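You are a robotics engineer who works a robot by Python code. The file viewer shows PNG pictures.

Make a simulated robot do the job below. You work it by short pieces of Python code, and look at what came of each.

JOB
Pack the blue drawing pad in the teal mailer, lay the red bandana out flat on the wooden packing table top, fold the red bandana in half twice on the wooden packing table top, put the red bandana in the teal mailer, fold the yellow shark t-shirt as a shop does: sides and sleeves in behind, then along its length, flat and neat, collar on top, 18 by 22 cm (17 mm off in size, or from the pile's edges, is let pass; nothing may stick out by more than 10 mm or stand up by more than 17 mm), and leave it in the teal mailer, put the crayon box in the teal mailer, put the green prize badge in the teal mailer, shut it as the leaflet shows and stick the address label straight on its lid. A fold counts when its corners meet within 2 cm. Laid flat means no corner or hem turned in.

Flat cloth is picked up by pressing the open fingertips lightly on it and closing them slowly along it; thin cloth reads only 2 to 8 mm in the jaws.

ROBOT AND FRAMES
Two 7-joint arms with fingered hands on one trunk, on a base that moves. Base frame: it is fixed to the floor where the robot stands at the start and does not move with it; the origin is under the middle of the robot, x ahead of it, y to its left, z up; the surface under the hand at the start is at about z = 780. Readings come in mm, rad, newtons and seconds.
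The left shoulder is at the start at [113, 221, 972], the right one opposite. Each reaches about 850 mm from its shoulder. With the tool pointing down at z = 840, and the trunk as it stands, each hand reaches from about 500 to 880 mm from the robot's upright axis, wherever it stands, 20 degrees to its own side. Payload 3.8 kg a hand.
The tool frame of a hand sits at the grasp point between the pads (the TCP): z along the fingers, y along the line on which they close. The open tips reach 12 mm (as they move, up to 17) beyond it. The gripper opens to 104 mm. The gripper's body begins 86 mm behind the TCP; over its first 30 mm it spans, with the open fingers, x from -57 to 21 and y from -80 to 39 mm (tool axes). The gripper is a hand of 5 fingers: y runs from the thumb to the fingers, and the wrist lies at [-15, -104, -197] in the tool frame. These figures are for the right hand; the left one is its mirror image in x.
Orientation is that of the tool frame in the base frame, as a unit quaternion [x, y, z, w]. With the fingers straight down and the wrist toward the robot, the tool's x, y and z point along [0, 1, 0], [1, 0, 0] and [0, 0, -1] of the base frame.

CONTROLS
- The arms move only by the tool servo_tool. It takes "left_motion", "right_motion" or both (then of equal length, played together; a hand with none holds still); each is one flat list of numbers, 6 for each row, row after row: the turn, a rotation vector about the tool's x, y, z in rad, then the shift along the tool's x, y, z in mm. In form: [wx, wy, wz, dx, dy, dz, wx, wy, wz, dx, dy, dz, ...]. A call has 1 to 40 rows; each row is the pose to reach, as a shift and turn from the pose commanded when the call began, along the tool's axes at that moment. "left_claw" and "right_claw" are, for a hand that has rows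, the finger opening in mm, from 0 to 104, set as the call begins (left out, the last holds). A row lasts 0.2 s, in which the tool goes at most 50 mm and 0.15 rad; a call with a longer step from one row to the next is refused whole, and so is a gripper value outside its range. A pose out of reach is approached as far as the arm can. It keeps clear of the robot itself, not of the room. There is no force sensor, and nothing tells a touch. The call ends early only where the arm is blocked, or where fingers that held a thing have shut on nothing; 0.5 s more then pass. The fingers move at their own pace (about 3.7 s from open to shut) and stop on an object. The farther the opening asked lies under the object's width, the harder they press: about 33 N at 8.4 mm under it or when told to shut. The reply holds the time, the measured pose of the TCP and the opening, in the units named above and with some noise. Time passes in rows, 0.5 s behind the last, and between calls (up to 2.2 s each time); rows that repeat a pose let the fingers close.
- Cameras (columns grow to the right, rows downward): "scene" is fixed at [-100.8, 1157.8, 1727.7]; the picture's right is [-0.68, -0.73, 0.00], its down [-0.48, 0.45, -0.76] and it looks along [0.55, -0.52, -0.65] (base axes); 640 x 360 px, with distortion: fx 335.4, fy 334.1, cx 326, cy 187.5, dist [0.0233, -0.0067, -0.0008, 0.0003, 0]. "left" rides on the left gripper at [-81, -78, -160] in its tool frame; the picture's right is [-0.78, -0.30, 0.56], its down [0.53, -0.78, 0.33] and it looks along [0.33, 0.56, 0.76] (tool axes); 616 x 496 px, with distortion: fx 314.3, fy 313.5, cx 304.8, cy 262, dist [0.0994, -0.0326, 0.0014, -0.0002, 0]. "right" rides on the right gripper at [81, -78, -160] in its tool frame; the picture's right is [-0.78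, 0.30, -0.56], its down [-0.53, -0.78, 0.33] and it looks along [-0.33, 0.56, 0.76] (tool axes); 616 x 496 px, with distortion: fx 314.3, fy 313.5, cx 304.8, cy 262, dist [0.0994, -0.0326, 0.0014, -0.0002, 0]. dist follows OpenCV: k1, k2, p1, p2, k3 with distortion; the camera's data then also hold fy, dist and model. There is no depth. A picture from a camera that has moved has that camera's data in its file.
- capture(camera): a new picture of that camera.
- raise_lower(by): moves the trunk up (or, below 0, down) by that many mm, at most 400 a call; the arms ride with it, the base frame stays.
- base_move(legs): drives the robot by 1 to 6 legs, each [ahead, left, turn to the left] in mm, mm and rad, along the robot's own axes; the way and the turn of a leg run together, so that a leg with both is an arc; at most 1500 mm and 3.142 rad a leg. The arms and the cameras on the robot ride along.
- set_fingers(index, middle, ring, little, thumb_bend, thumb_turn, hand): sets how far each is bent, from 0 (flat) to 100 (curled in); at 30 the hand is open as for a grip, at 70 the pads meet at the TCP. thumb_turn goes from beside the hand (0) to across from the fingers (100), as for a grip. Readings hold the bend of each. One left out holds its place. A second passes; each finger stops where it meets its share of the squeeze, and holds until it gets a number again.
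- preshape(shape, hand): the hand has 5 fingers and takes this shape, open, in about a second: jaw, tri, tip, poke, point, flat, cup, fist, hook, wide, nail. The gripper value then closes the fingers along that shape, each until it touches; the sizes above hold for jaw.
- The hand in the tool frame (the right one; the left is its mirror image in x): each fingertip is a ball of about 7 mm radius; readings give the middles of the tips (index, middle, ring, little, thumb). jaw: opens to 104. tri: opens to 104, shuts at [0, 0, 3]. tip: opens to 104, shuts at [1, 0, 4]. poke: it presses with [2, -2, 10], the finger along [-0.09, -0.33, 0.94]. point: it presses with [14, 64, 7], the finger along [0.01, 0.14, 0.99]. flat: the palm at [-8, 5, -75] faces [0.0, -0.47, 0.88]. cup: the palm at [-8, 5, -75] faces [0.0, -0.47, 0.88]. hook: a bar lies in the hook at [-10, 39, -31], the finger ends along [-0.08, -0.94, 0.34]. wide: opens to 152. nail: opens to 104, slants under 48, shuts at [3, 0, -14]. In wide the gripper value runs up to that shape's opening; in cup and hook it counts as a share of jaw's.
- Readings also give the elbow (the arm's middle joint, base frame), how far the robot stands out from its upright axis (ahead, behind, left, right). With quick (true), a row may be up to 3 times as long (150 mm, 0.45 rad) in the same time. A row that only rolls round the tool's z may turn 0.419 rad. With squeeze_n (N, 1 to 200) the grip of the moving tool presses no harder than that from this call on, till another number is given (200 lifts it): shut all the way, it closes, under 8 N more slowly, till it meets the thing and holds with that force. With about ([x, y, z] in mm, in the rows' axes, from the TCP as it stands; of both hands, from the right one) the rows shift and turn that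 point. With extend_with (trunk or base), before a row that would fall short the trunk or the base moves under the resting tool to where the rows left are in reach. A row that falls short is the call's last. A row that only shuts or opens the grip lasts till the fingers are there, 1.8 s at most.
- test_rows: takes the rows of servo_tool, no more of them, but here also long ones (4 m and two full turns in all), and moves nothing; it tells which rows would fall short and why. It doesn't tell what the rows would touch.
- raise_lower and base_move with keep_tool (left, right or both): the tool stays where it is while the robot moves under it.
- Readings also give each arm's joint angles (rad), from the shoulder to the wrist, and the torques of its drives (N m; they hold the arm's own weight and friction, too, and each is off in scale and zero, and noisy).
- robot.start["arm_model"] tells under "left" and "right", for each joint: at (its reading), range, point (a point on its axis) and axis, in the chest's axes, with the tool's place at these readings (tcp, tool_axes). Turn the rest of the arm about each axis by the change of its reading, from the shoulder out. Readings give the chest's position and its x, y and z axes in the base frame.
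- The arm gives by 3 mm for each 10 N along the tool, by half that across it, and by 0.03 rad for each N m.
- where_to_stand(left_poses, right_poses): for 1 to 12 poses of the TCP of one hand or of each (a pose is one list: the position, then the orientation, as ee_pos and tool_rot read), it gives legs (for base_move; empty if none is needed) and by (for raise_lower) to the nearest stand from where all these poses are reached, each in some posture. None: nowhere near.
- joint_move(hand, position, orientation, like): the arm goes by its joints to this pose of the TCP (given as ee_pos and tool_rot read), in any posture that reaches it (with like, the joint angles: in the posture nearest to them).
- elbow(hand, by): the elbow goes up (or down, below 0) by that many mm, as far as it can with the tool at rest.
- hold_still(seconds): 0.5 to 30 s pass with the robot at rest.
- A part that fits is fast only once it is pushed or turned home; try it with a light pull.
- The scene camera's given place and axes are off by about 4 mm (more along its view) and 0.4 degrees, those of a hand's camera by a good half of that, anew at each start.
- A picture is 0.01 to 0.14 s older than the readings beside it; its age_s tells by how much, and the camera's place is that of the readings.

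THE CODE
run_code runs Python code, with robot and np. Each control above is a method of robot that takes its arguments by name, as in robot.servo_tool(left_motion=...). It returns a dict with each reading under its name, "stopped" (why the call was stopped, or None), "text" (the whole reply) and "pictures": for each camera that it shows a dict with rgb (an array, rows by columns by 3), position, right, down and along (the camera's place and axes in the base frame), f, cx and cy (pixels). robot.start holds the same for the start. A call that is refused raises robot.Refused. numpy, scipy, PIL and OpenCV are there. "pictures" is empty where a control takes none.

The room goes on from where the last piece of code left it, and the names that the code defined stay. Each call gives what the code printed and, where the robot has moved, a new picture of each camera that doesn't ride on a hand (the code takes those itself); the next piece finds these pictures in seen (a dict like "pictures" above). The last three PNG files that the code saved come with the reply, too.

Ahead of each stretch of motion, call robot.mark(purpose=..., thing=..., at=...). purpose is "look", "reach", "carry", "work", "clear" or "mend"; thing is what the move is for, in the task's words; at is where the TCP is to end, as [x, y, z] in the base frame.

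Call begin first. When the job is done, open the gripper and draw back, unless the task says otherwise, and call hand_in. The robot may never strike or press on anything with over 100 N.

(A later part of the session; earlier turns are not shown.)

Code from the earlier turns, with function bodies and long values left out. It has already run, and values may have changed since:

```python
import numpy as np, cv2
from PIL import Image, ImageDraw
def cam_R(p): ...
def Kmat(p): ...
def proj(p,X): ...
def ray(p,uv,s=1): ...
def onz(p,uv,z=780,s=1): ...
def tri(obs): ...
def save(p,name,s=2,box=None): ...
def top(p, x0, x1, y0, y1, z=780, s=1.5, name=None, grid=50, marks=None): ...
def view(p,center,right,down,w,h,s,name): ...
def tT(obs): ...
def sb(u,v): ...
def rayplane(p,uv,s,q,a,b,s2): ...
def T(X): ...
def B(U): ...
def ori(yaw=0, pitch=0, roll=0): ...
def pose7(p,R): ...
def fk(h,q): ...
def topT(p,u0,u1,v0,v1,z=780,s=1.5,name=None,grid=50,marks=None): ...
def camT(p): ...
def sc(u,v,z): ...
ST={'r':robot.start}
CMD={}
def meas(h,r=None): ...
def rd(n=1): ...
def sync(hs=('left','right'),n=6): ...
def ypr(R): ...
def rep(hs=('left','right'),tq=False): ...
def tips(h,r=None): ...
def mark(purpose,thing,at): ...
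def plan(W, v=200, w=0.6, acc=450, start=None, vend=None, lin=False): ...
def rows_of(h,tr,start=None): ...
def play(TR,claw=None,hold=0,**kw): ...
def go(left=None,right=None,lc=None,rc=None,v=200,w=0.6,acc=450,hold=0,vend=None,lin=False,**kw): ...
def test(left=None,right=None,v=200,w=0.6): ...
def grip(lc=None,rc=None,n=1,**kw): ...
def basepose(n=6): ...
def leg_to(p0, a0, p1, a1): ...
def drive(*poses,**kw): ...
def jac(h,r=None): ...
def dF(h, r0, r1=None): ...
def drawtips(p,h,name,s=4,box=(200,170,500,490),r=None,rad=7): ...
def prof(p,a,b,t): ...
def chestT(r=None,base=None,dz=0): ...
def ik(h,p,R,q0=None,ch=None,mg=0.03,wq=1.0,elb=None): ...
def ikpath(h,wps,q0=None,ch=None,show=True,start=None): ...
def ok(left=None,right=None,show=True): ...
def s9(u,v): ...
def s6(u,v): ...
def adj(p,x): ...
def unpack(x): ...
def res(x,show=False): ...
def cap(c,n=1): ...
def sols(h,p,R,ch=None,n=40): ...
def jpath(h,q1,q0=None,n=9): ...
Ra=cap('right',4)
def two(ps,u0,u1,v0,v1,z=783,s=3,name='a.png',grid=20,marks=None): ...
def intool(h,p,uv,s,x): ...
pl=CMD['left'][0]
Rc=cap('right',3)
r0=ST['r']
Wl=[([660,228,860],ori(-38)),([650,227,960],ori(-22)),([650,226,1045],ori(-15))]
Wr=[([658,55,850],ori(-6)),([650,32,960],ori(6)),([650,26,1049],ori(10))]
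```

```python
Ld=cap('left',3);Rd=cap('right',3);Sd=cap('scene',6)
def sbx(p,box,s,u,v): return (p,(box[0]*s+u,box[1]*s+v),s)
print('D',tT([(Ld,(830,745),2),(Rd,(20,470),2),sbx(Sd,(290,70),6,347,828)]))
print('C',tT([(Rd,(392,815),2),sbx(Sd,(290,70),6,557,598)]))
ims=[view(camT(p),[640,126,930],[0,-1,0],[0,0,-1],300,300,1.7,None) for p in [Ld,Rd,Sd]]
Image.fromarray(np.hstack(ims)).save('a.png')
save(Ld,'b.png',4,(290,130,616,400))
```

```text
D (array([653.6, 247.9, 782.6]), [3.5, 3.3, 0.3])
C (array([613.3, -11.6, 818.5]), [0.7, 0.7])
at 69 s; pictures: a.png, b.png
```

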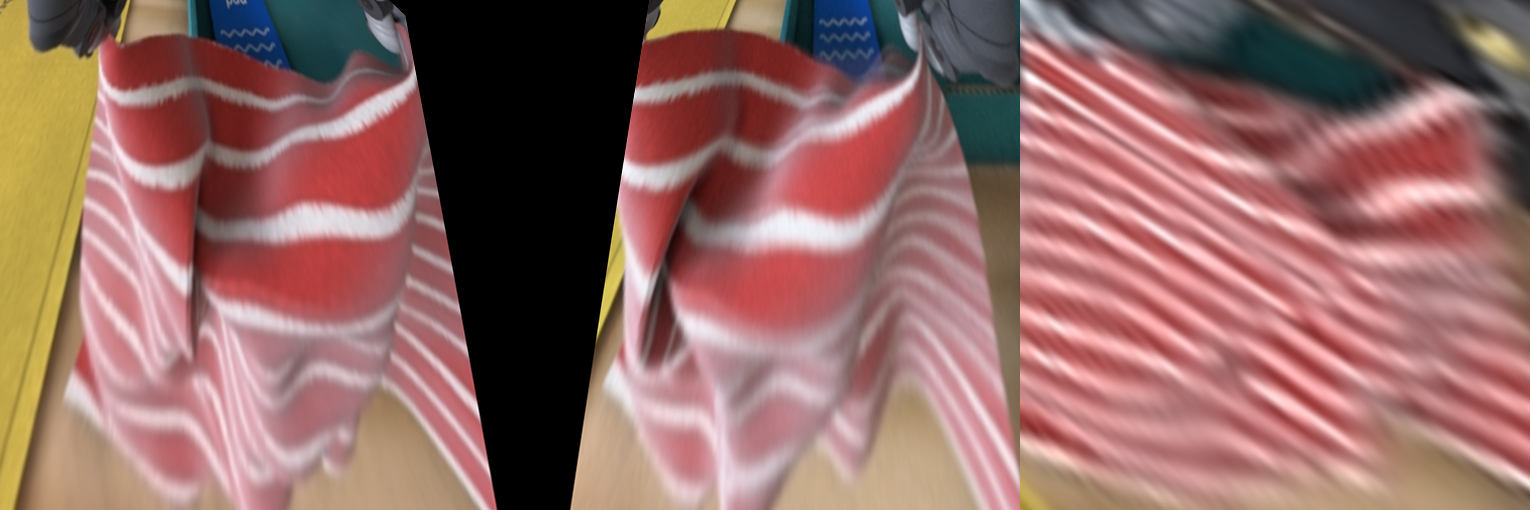

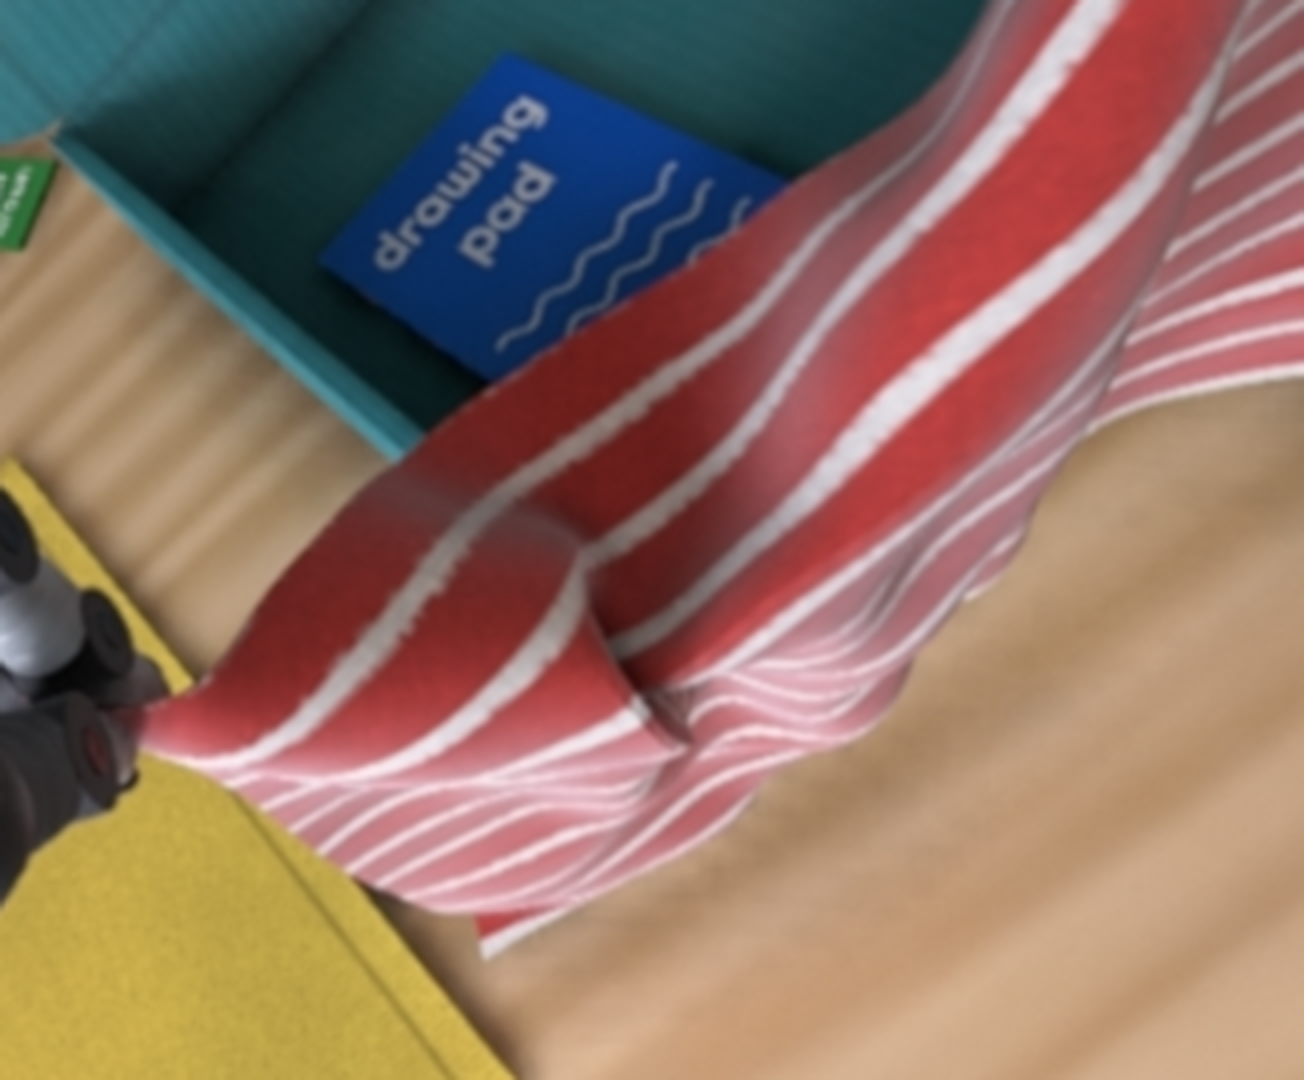

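```python
Sd=cap('scene',12);save(Sd,'a.png',14,(338,125,390,212))
Rd=cap('right',6);save(Rd,'b.png',9,(150,295,310,415));save(Rd,'c.png',7,(0,70,150,310))
```

```text
at 76 s; pictures: a.png, b.png, c.png
```

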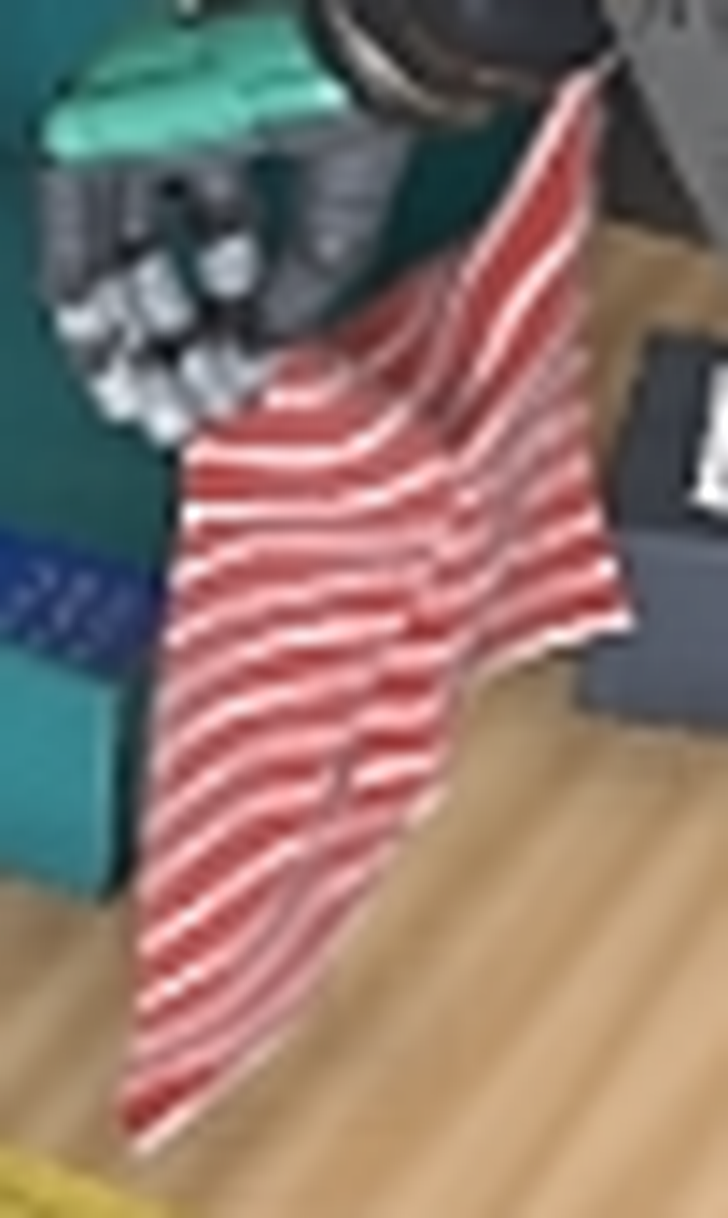

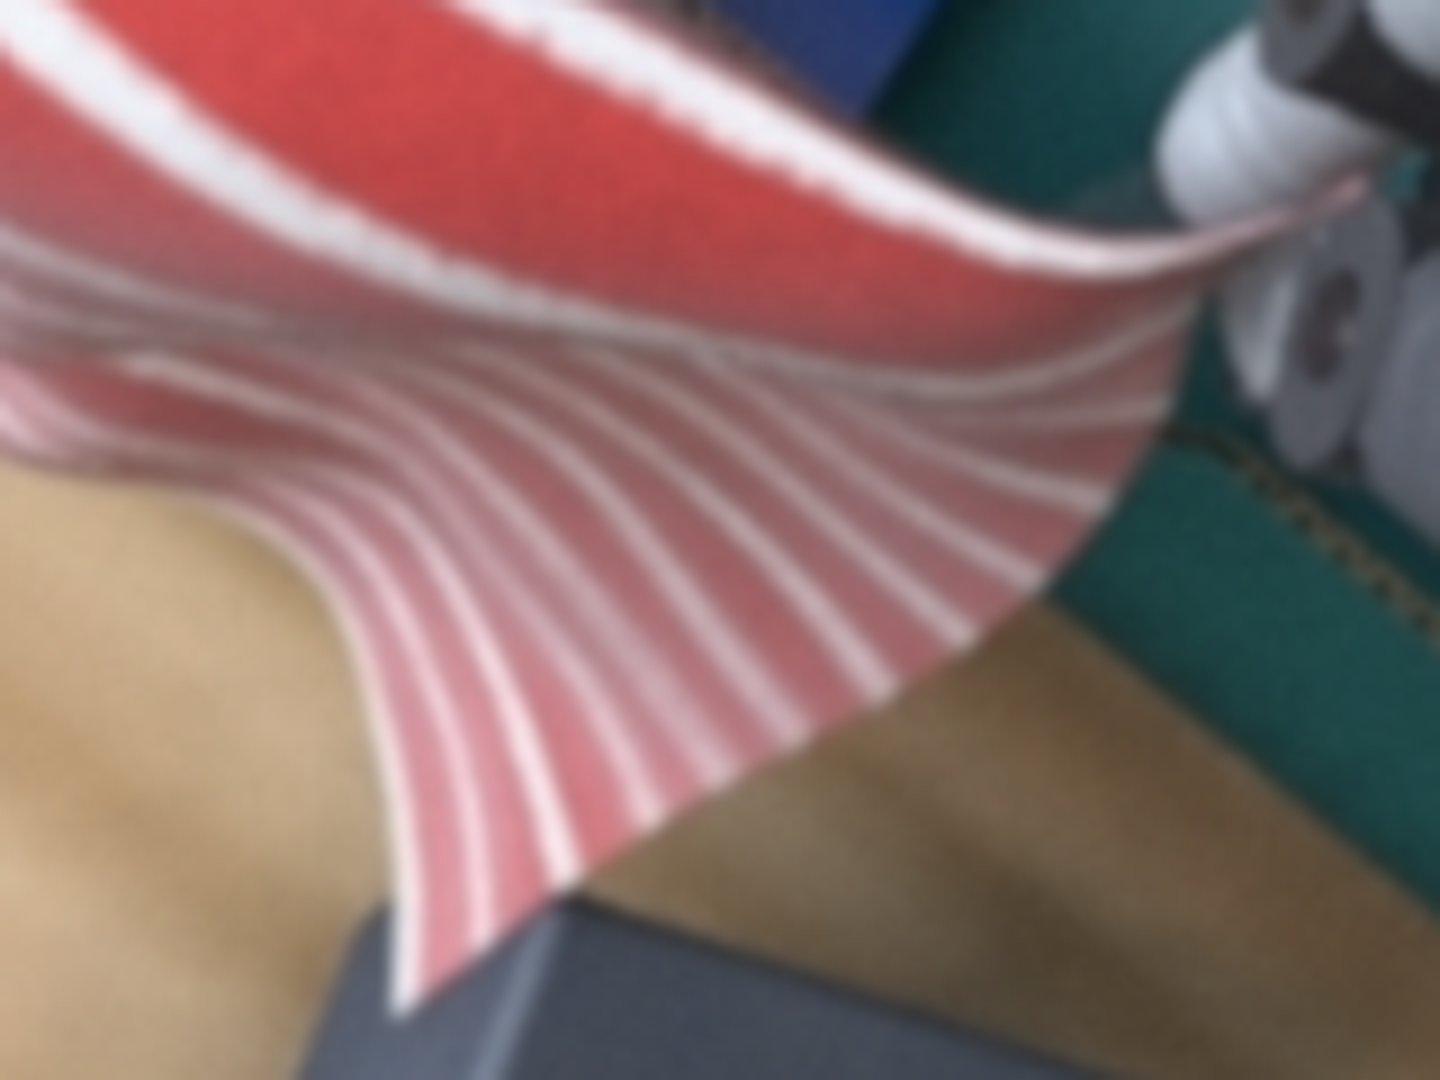

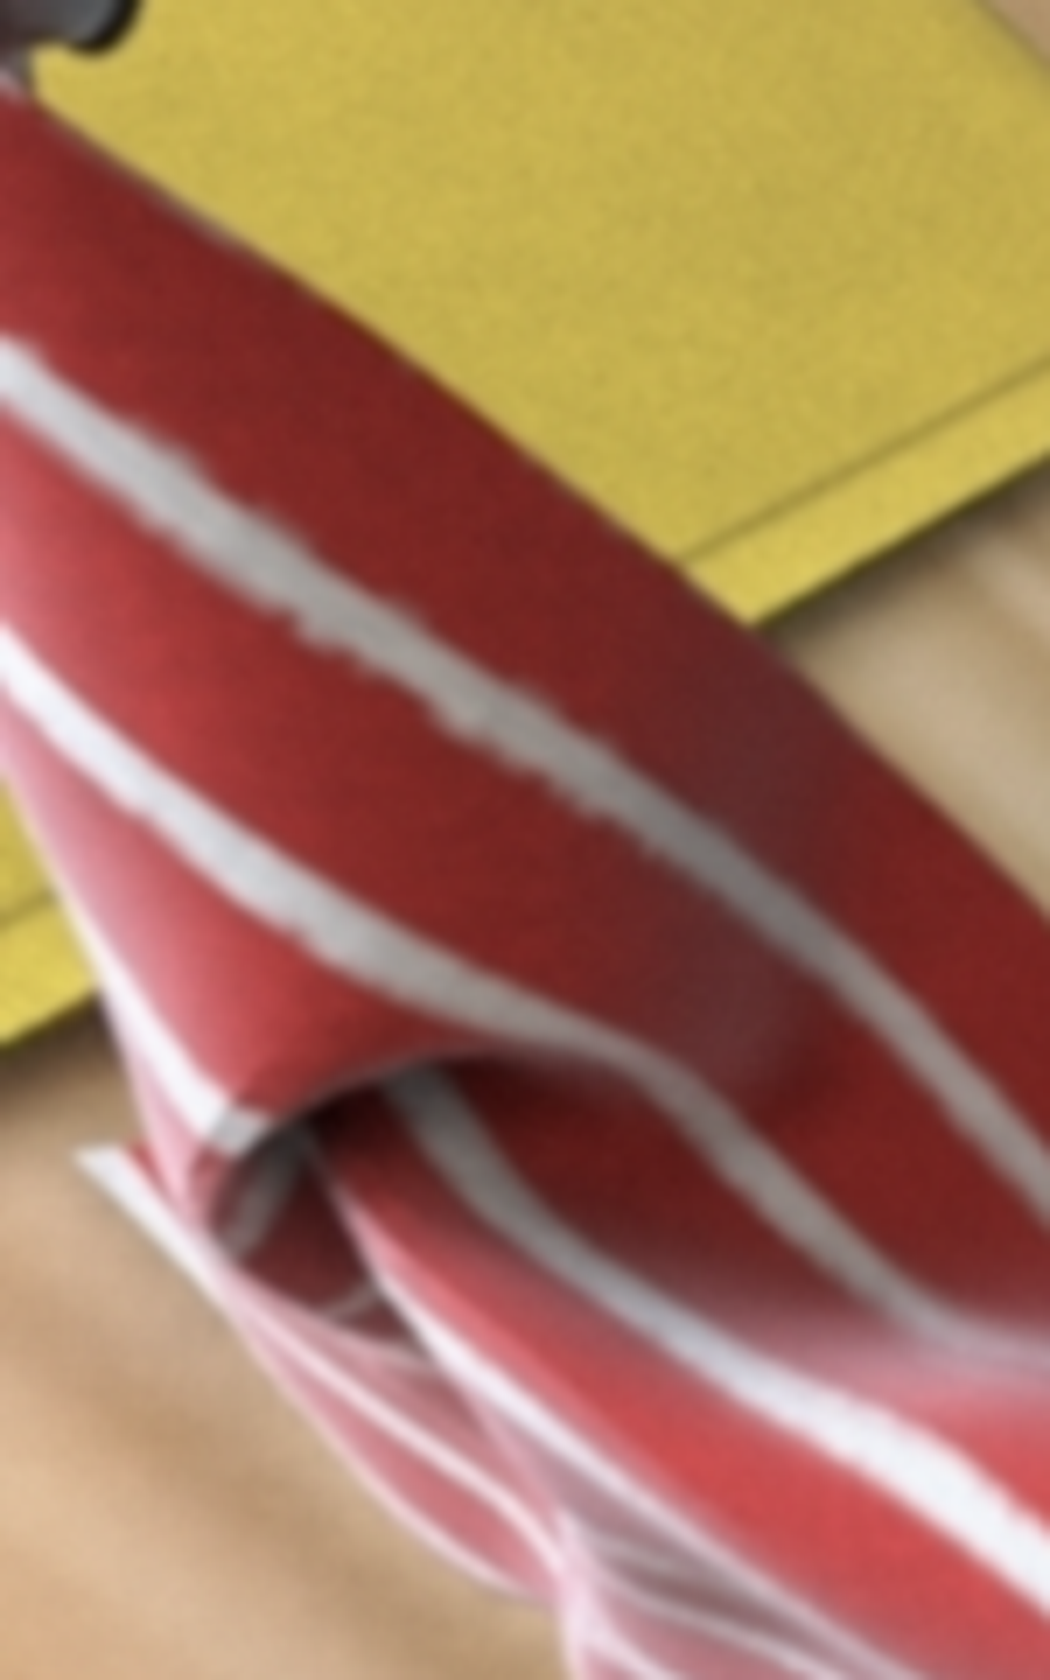

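```python
Wl=[([600,250,1070],ori(-14)),([464,263,1068],ori(-12))]
Wr=[([600,20,1060],ori(8)),([464,12,1056],ori(6))]
mark('work','red bandana',Wl[-1][0])
if ok(left=Wl,right=Wr): go(left=Wl,right=Wr,v=130,acc=250)
rep(tq=True)
save(cap('left',2),'a.png');save(cap('right',2),'b.png');save(cap('scene',4),'c.png',7,(320,90,480,250))
```

```text
t=79.1 stop=None base [ 23.1 112. ] -0.5 chest z 985.5
  left [ 464.1  263.  1067.2] err [ 0.1  0.  -0.8] ypr [-12.2  -0.1   0.2] dR 0.3 gap 0.0 elbow [ 221.7  563.5 1129.9]
     q [-0.07, 2.13, 1.33, 2.05, 1.95, -1.51, 0.84] tq [7.24, 3.95, 4.49, -4.93, -0.62, 0.53, 0.02] bend [69.0, 72.0, 72.0, 72.0, 71.0, 100.0]
  right [ 463.5   12.  1056.5] err [-0.5  0.   0.5] ypr [5.8 0.1 0.1] dR 0.2 gap 0.0 elbow [ 311.3 -303.9 1108.2]
     q [2.57, 0.82, -1.27, 2.05, -1.43, 1.77, -1.97] tq [9.38, -1.92, 5.35, -3.62, -0.79, -0.08, 0.14] bend [69.0, 72.0, 72.0, 72.0, 71.0, 100.0]
at 82 s; pictures: scene, a.png, b.png, c.png
```

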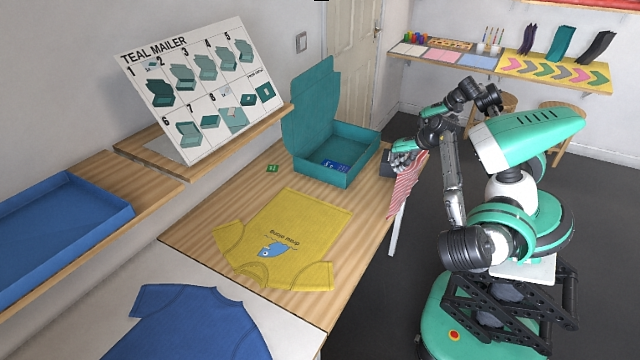

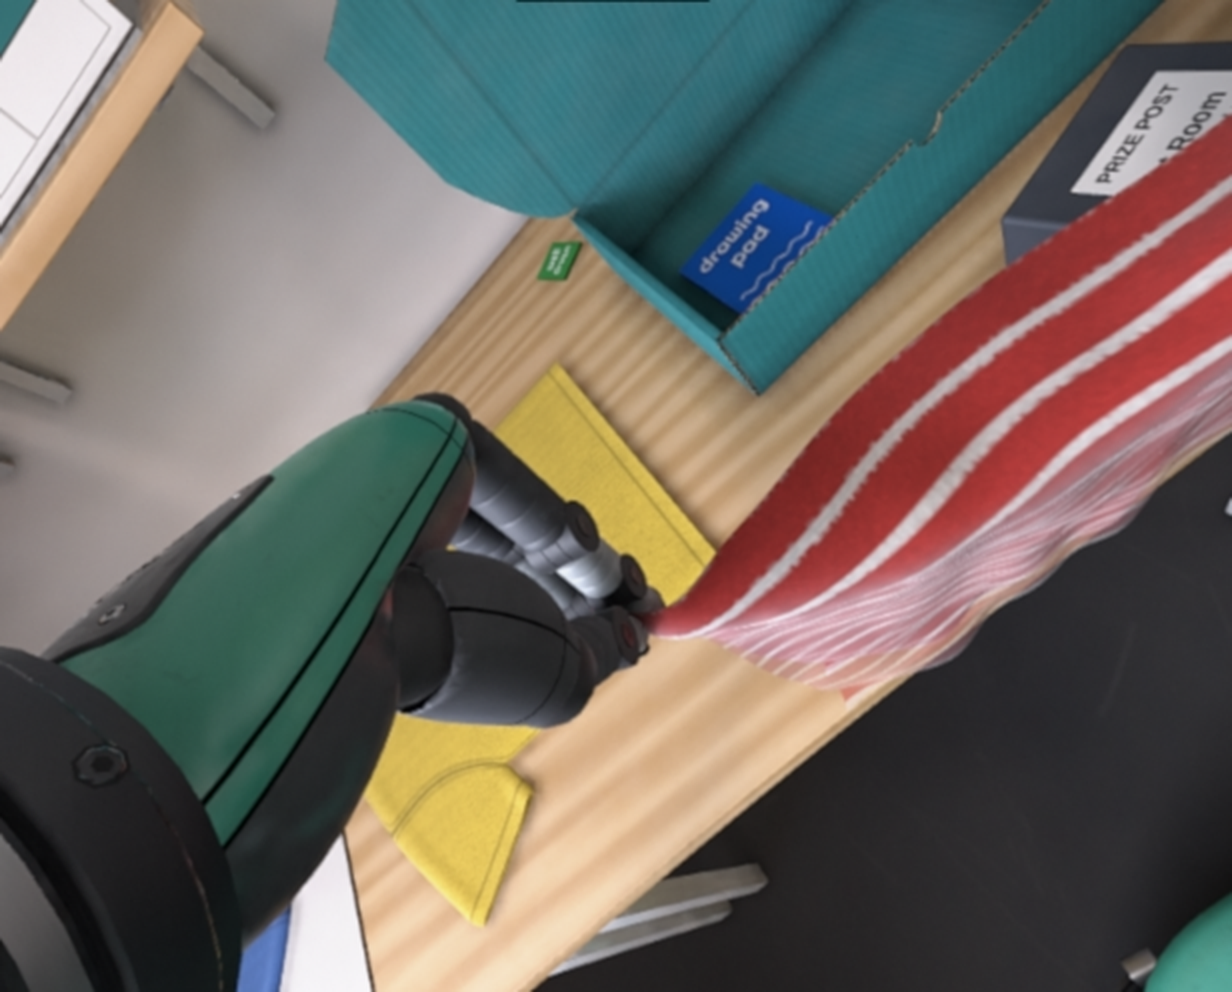

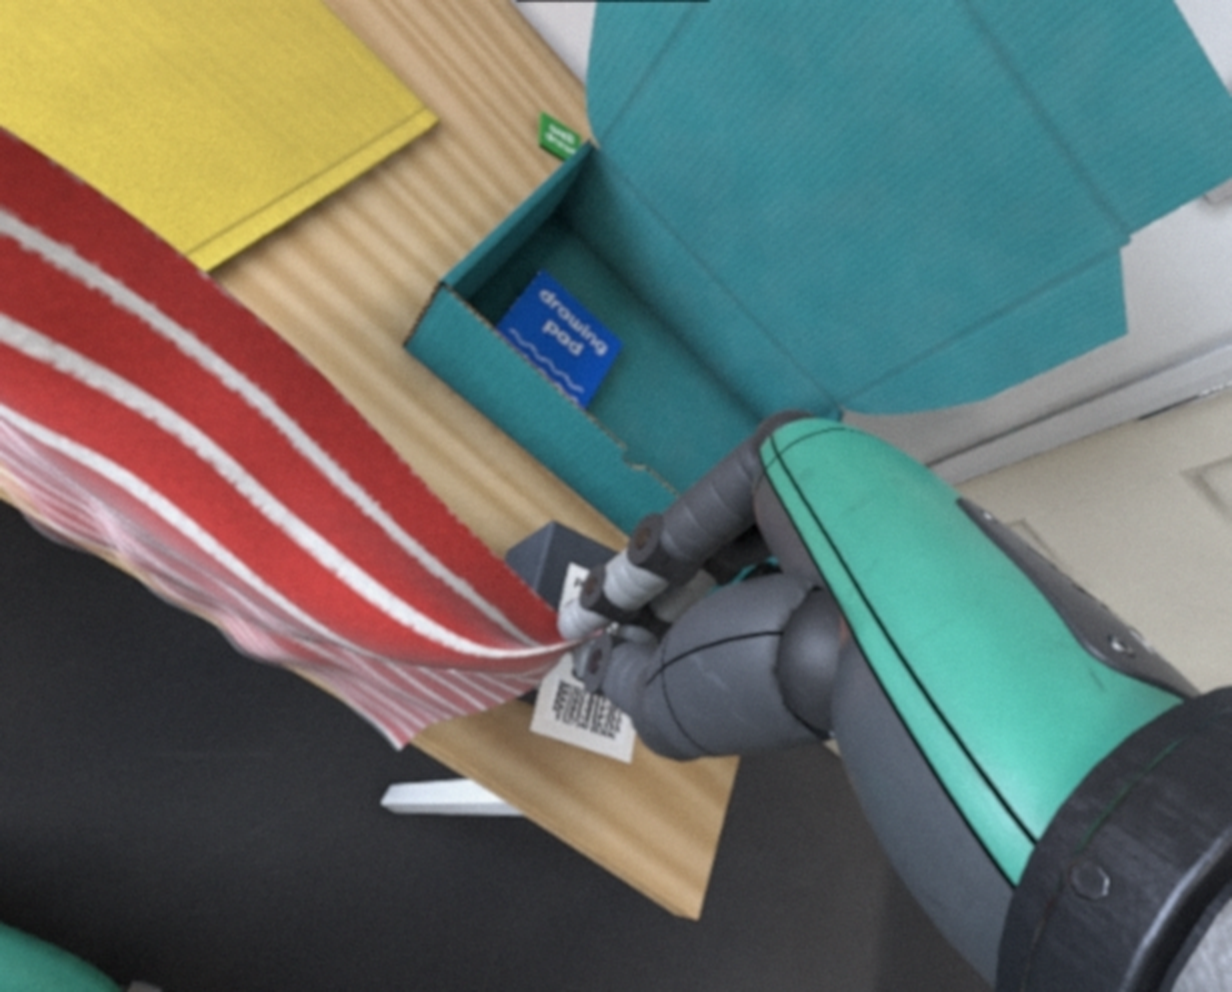

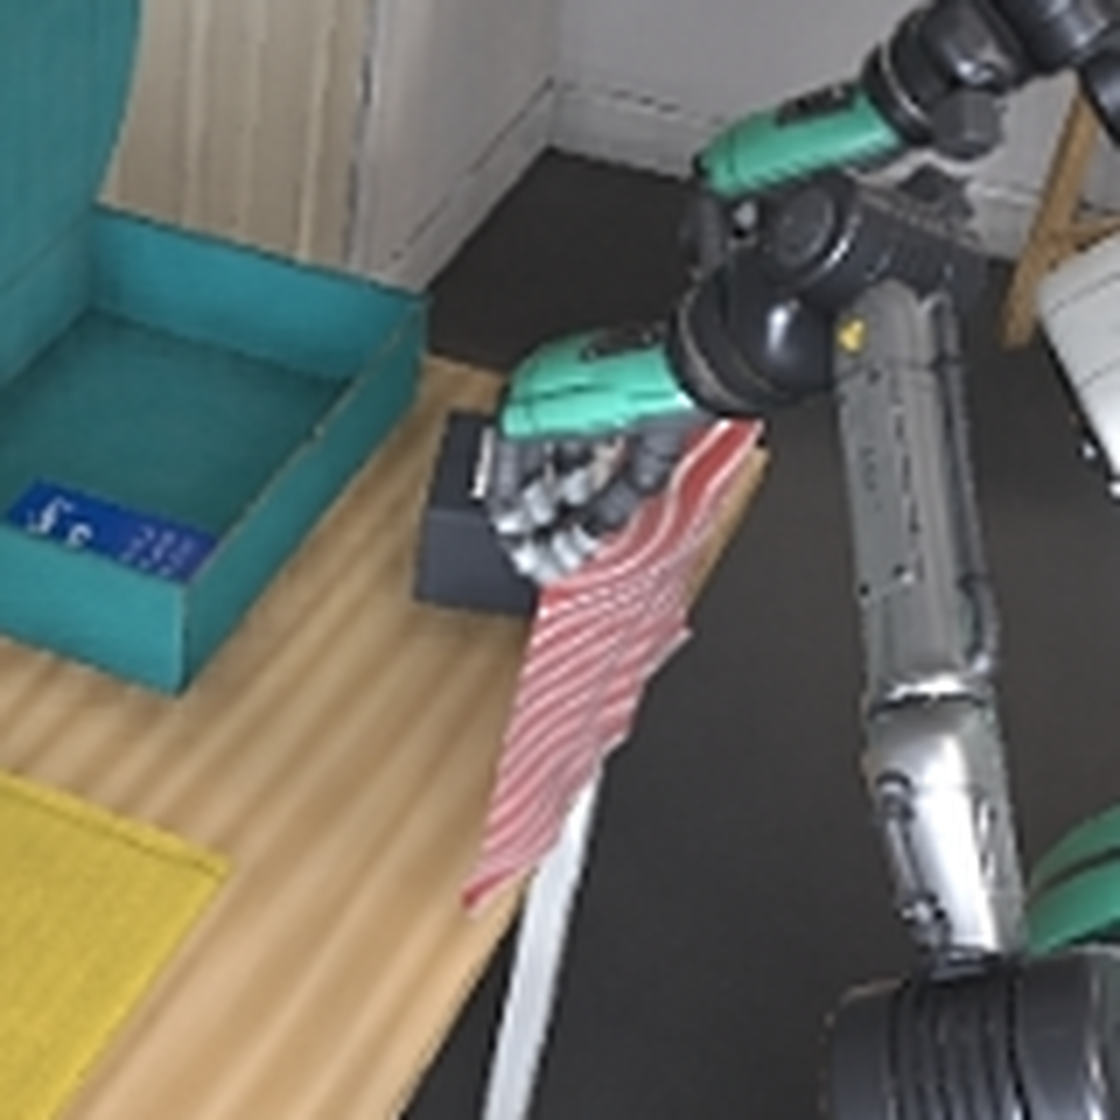

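```python
Ld=cap('left',1);Rd=cap('right',1);Sd=cap('scene',3)
print('D',tT([(Ld,(848,706),2),sbx(Sd,(320,90),7,472,912)]))
print('C',tT([(Rd,(400,750),2),sbx(Sd,(320,90),7,690,632)]))
Wl=[([438,268,1045],ori(-12)),([445,268,1005],None),([520,268,965],None),([610,268,905],None),([675,268,850],None)]
Wr=[([436,11,1033],ori(5)),([441,11,995],None),([510,11,958],ori(2)),([597,11,904],ori(0)),([660,11,852],None)]
print(ok(left=Wl+[([730,268,793],ori(-20))],right=Wr+[([715,11,798],None)]))
```

```text
D (array([477.8, 262.5, 811.8]), [4.7, 4.7])
C (array([452.8,  -8.6, 825.4]), [1.7, 1.7])
True
at 86 s; pictures: scene
```

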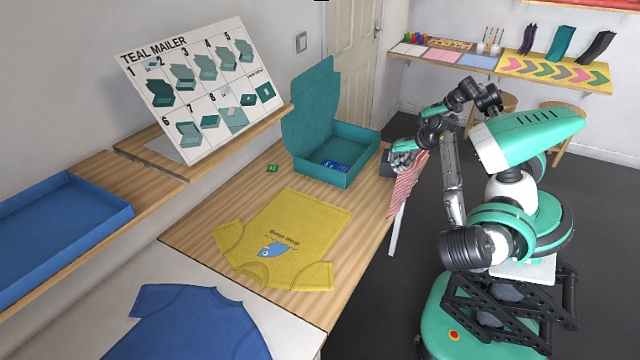

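```python
Wl=[([438,272,1045],ori(-12)),([443,273,1003],None),([530,273,960],None),([630,273,895],ori(-16)),([677,273,862],ori(-18)),([692,273,806],ori(-20))]
Wr=[([436,16,1028],ori(5)),([440,17,982],None),([518,17,946],ori(2)),([610,17,894],ori(0)),([654,17,868],None),([668,17,811],None)]
mark('work','red bandana',Wl[-1][0])
if ok(left=Wl,right=Wr): go(left=Wl,right=Wr,v=120,acc=250)
rep(tq=True);r0=ST['r']
Ld=cap('left',2);Rd=cap('right',2);Sd=cap('scene',4)
save(Ld,'a.png');save(Rd,'b.png');save(Sd,'c.png',7,(290,110,450,250))
```

```text
t=91.1 stop=None base [ 23.1 112. ] -0.5 chest z 986.0
  left [691.7 272.9 805. ] err [-0.3 -0.1 -1. ] ypr [-19.6  -0.    0.2] dR 0.4 gap 0.0 elbow [ 342.8  521.5 1061. ]
     q [-0.72, 2.35, 1.03, 1.67, 1.54, -0.79, 0.58] tq [15.15, 0.91, 7.08, -2.37, -0.46, 0.56, 0.02] bend [69.0, 72.0, 72.0, 72.0, 71.0, 100.0]
  right [667.6  16.9 811.9] err [-0.4 -0.1  0.9] ypr [0.1 0.2 0.1] dR 0.3 gap 0.0 elbow [ 379.3 -272.2 1011. ]
     q [2.12, 0.68, -1.67, 1.76, -2.03, 1.26, -1.97] tq [15.23, 0.57, 8.34, -0.08, -0.67, 0.02, 0.07] bend [69.0, 72.0, 72.0, 72.0, 71.0, 100.0]
at 91 s; pictures: scene, a.png, b.png, c.png
```

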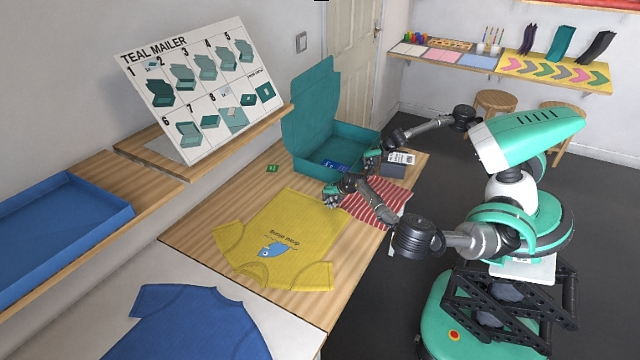

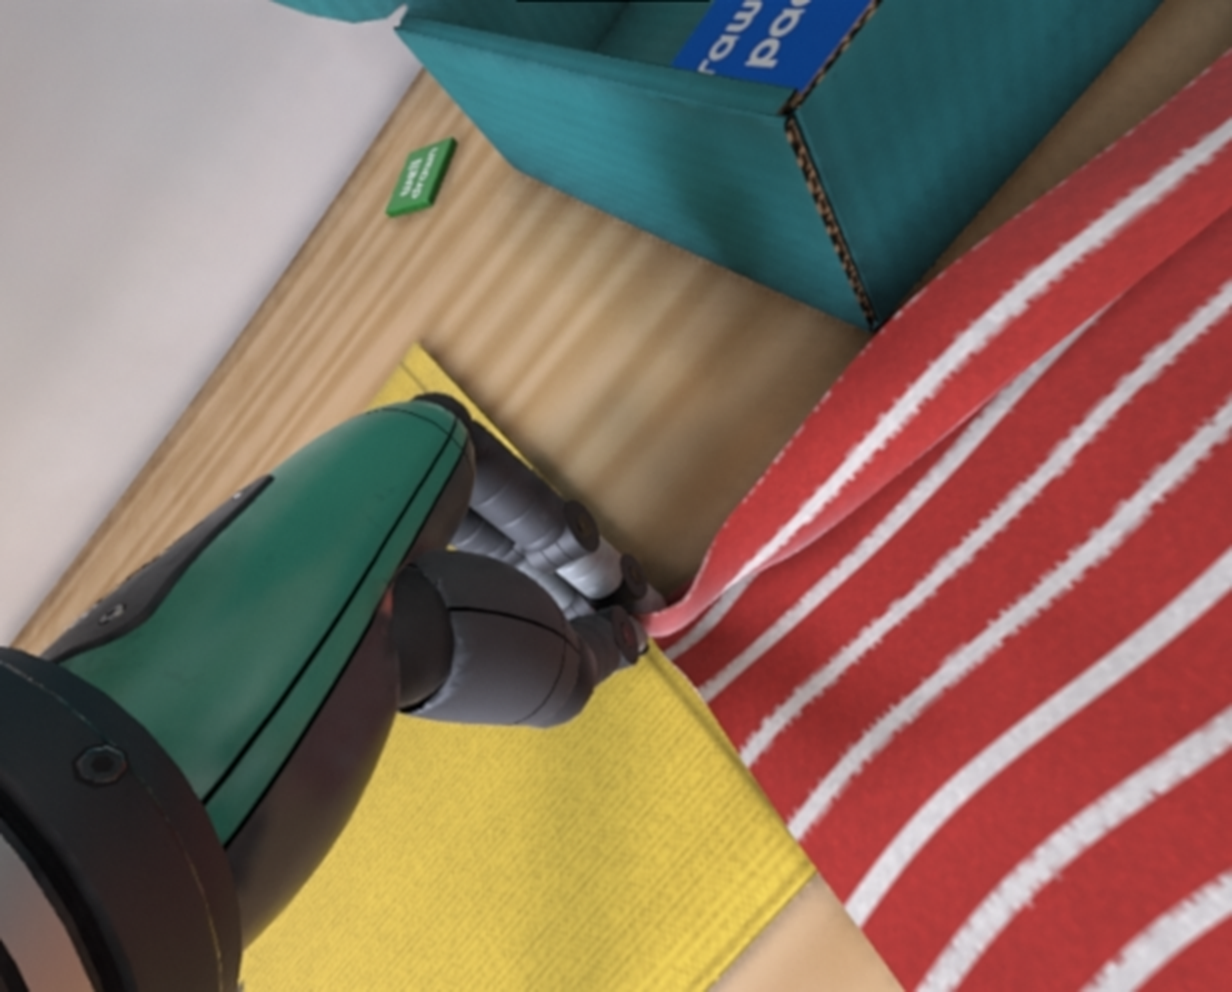

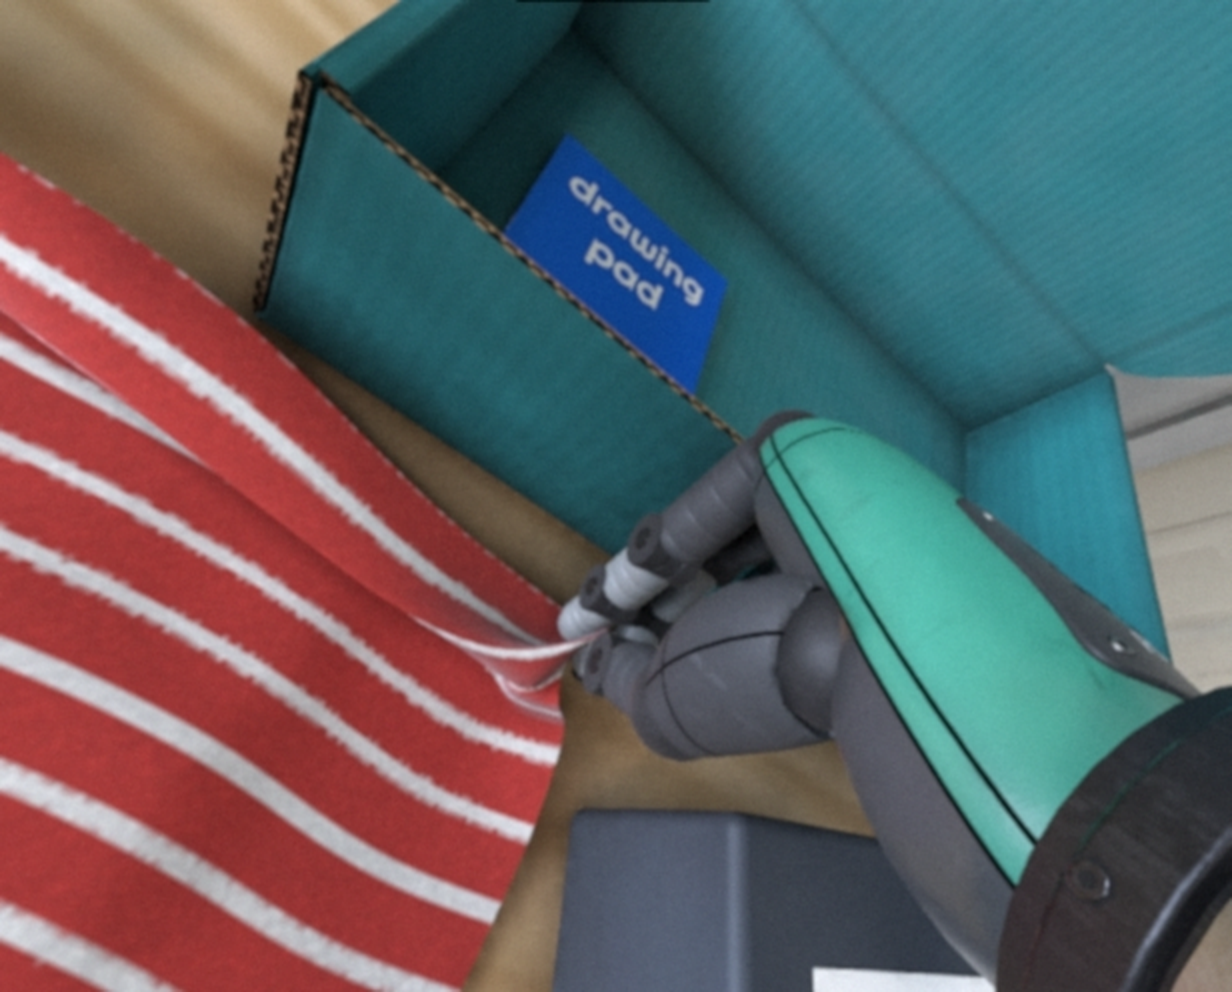

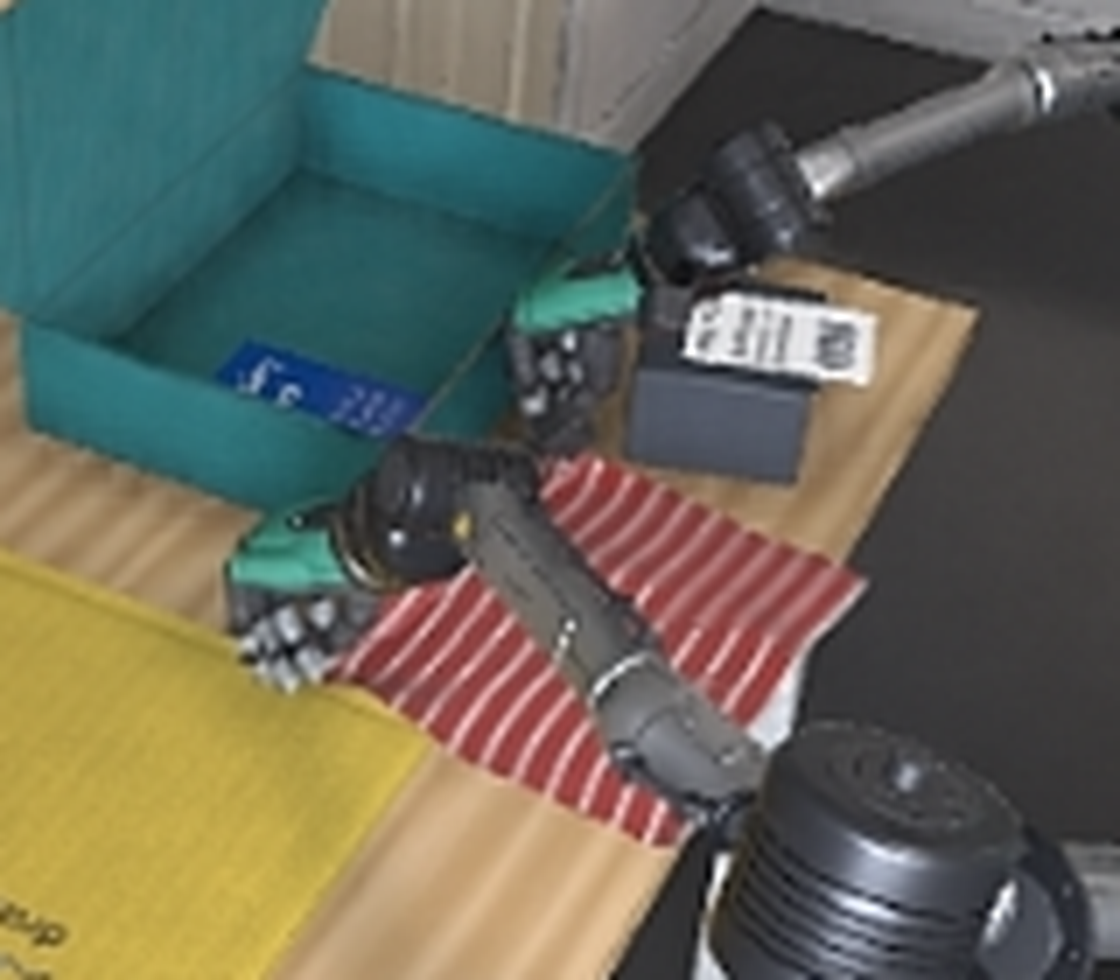

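```python
def mailer_front(p):
    topT(p,660,820,-150,200,z=780,s=4,name='a.png',grid=20)
Wl=[([708,274,803],None)];Wr=[([684,16,809],None)]
mark('work','red bandana',Wr[-1][0])
go(left=Wl,right=Wr,v=30)
rep(tq=True);print(dF('right',r0))
Re=cap('right',2);Le=cap('left',2);mailer_front(Le);topT(cap('scene',4),420,1020,-280,340,s=2,name='b.png')
```

```text
t=92.8 stop=None base [ 23.1 112. ] -0.5 chest z 985.9
  left [707.6 273.6 801.9] err [-0.4 -0.4 -1.1] ypr [-19.6  -0.    0.2] dR 0.4 gap 0.0 elbow [ 351.9  513.3 1058.2]
     q [-0.75, 2.39, 1.04, 1.59, 1.58, -0.78, 0.53] tq [16.06, -0.08, 6.8, -2.67, -0.52, 0.49, -0.03] bend [69.0, 72.0, 72.0, 72.0, 71.0, 100.0]
  right [683.9  16.2 809.5] err [-0.1  0.2  0.5] ypr [0.1 0.2 0.1] dR 0.3 gap 0.0 elbow [ 384.7 -265.5 1009. ]
     q [2.11, 0.65, -1.67, 1.69, -2.02, 1.24, -2.01] tq [15.61, 0.22, 8.64, -0.61, -0.73, -0.02, 0.05] bend [69.0, 72.0, 72.0, 72.0, 71.0, 100.0]
[-1.7 -0.7 -0.1]
at 95 s; pictures: scene, a.png, b.png
```

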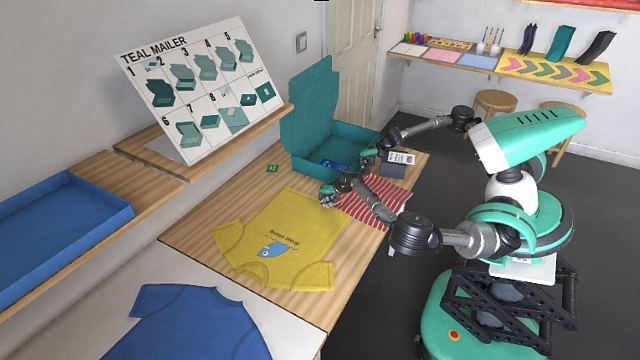

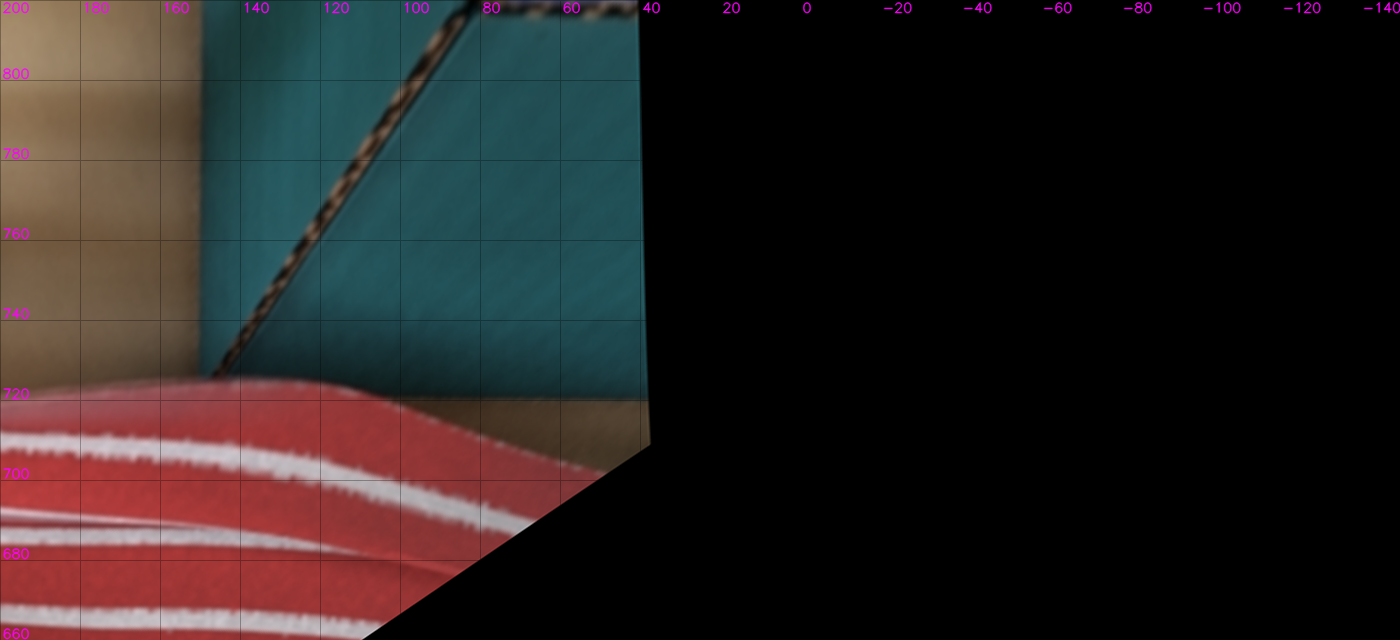

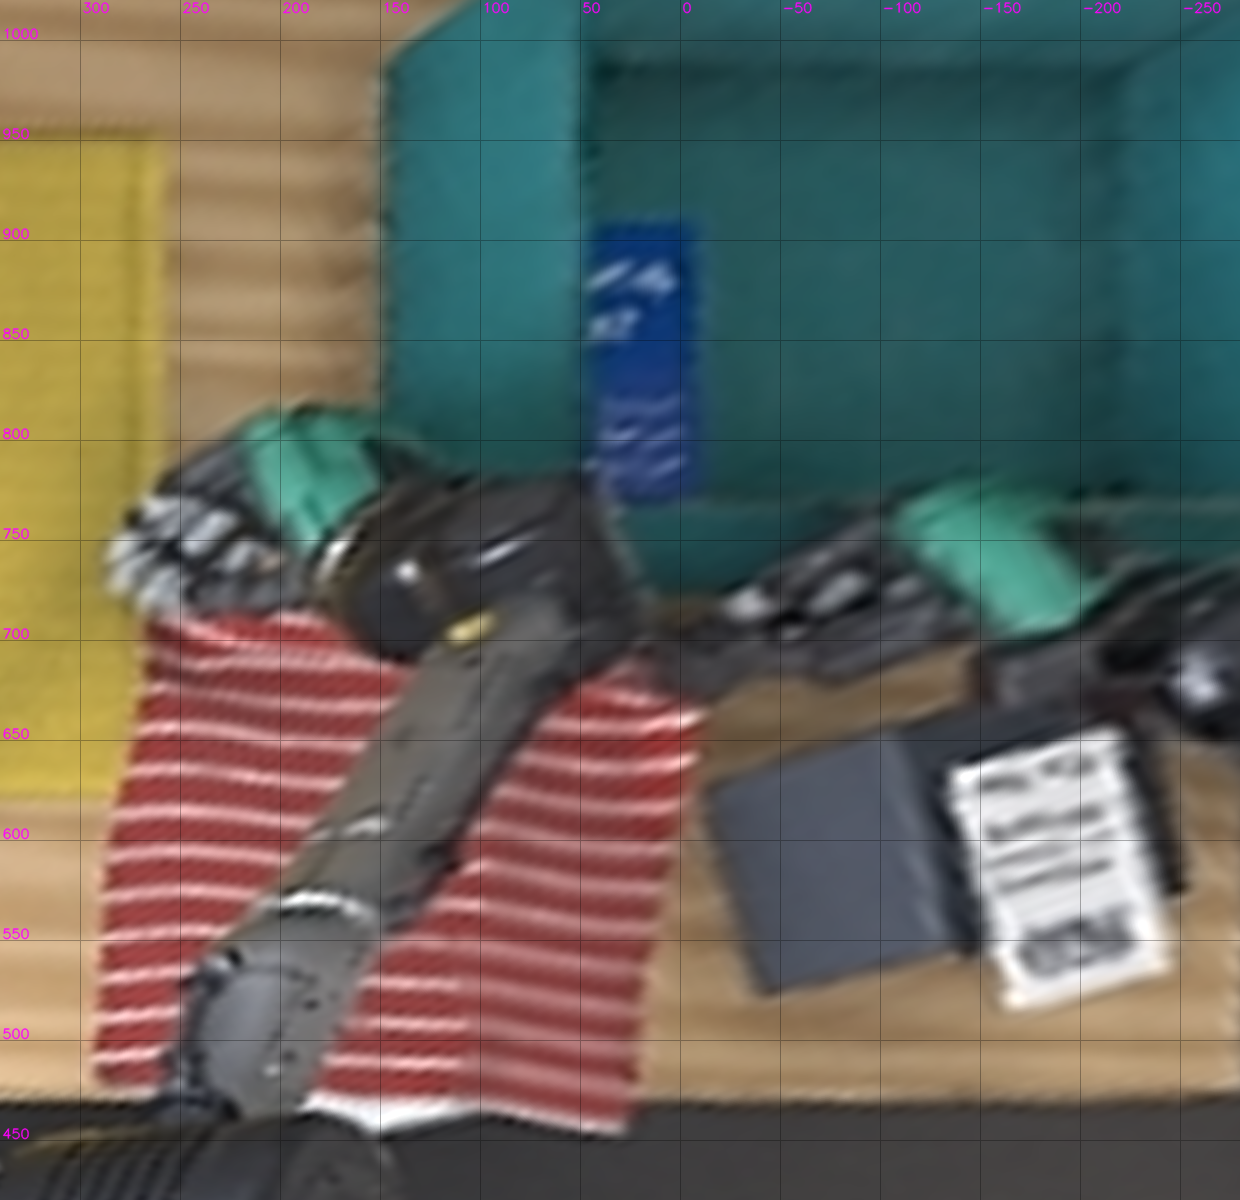

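```python
Wl=[([720,276,798],ori(-15))];Wr=[([721,16,800],None)]
mark('work','red bandana',Wr[-1][0])
go(left=Wl,right=Wr,v=35)
rep();print(dF('right',r0))
mark('clear','red bandana',Wr[-1][0])
grip(lc=24,rc=24,n=3)
rep()
Re=cap('right',2);Le=cap('left',2);save(Le,'a.png');save(Re,'c.png');topT(cap('scene',4),420,1020,-280,340,s=2,name='b.png')
```

```text
t=96.8 stop=None base [ 23.1 112. ] -0.5 chest z 986.0
  left [719.7 275.7 797.1] err [-0.3 -0.3 -0.9] ypr [-14.9  -0.1   0.1] dR 0.1 gap 0.0 elbow [ 359.   503.7 1059. ]
  right [720.5  16.6 801.1] err [-0.5  0.6  1.1] ypr [0.1 0.2 0.1] dR 0.3 gap 0.0 elbow [ 397.3 -245.4 1002. ]
[-0.7  0.3 -0.4]
t=98.4 stop=None base [ 23.1 112. ] -0.5 chest z 985.9
  left [720.  275.9 796.8] err [-0.  -0.1 -1.2] ypr [-14.9  -0.1  -0.1] dR 0.1 gap 24.4 elbow [ 359.   503.7 1059. ]
  right [720.8  16.1 801.4] err [-0.2  0.1  1.4] ypr [0.1 0.2 0.1] dR 0.3 gap 25.1 elbow [ 396.9 -246.3 1002. ]
at 98 s; pictures: scene, a.png, c.png, b.png
```

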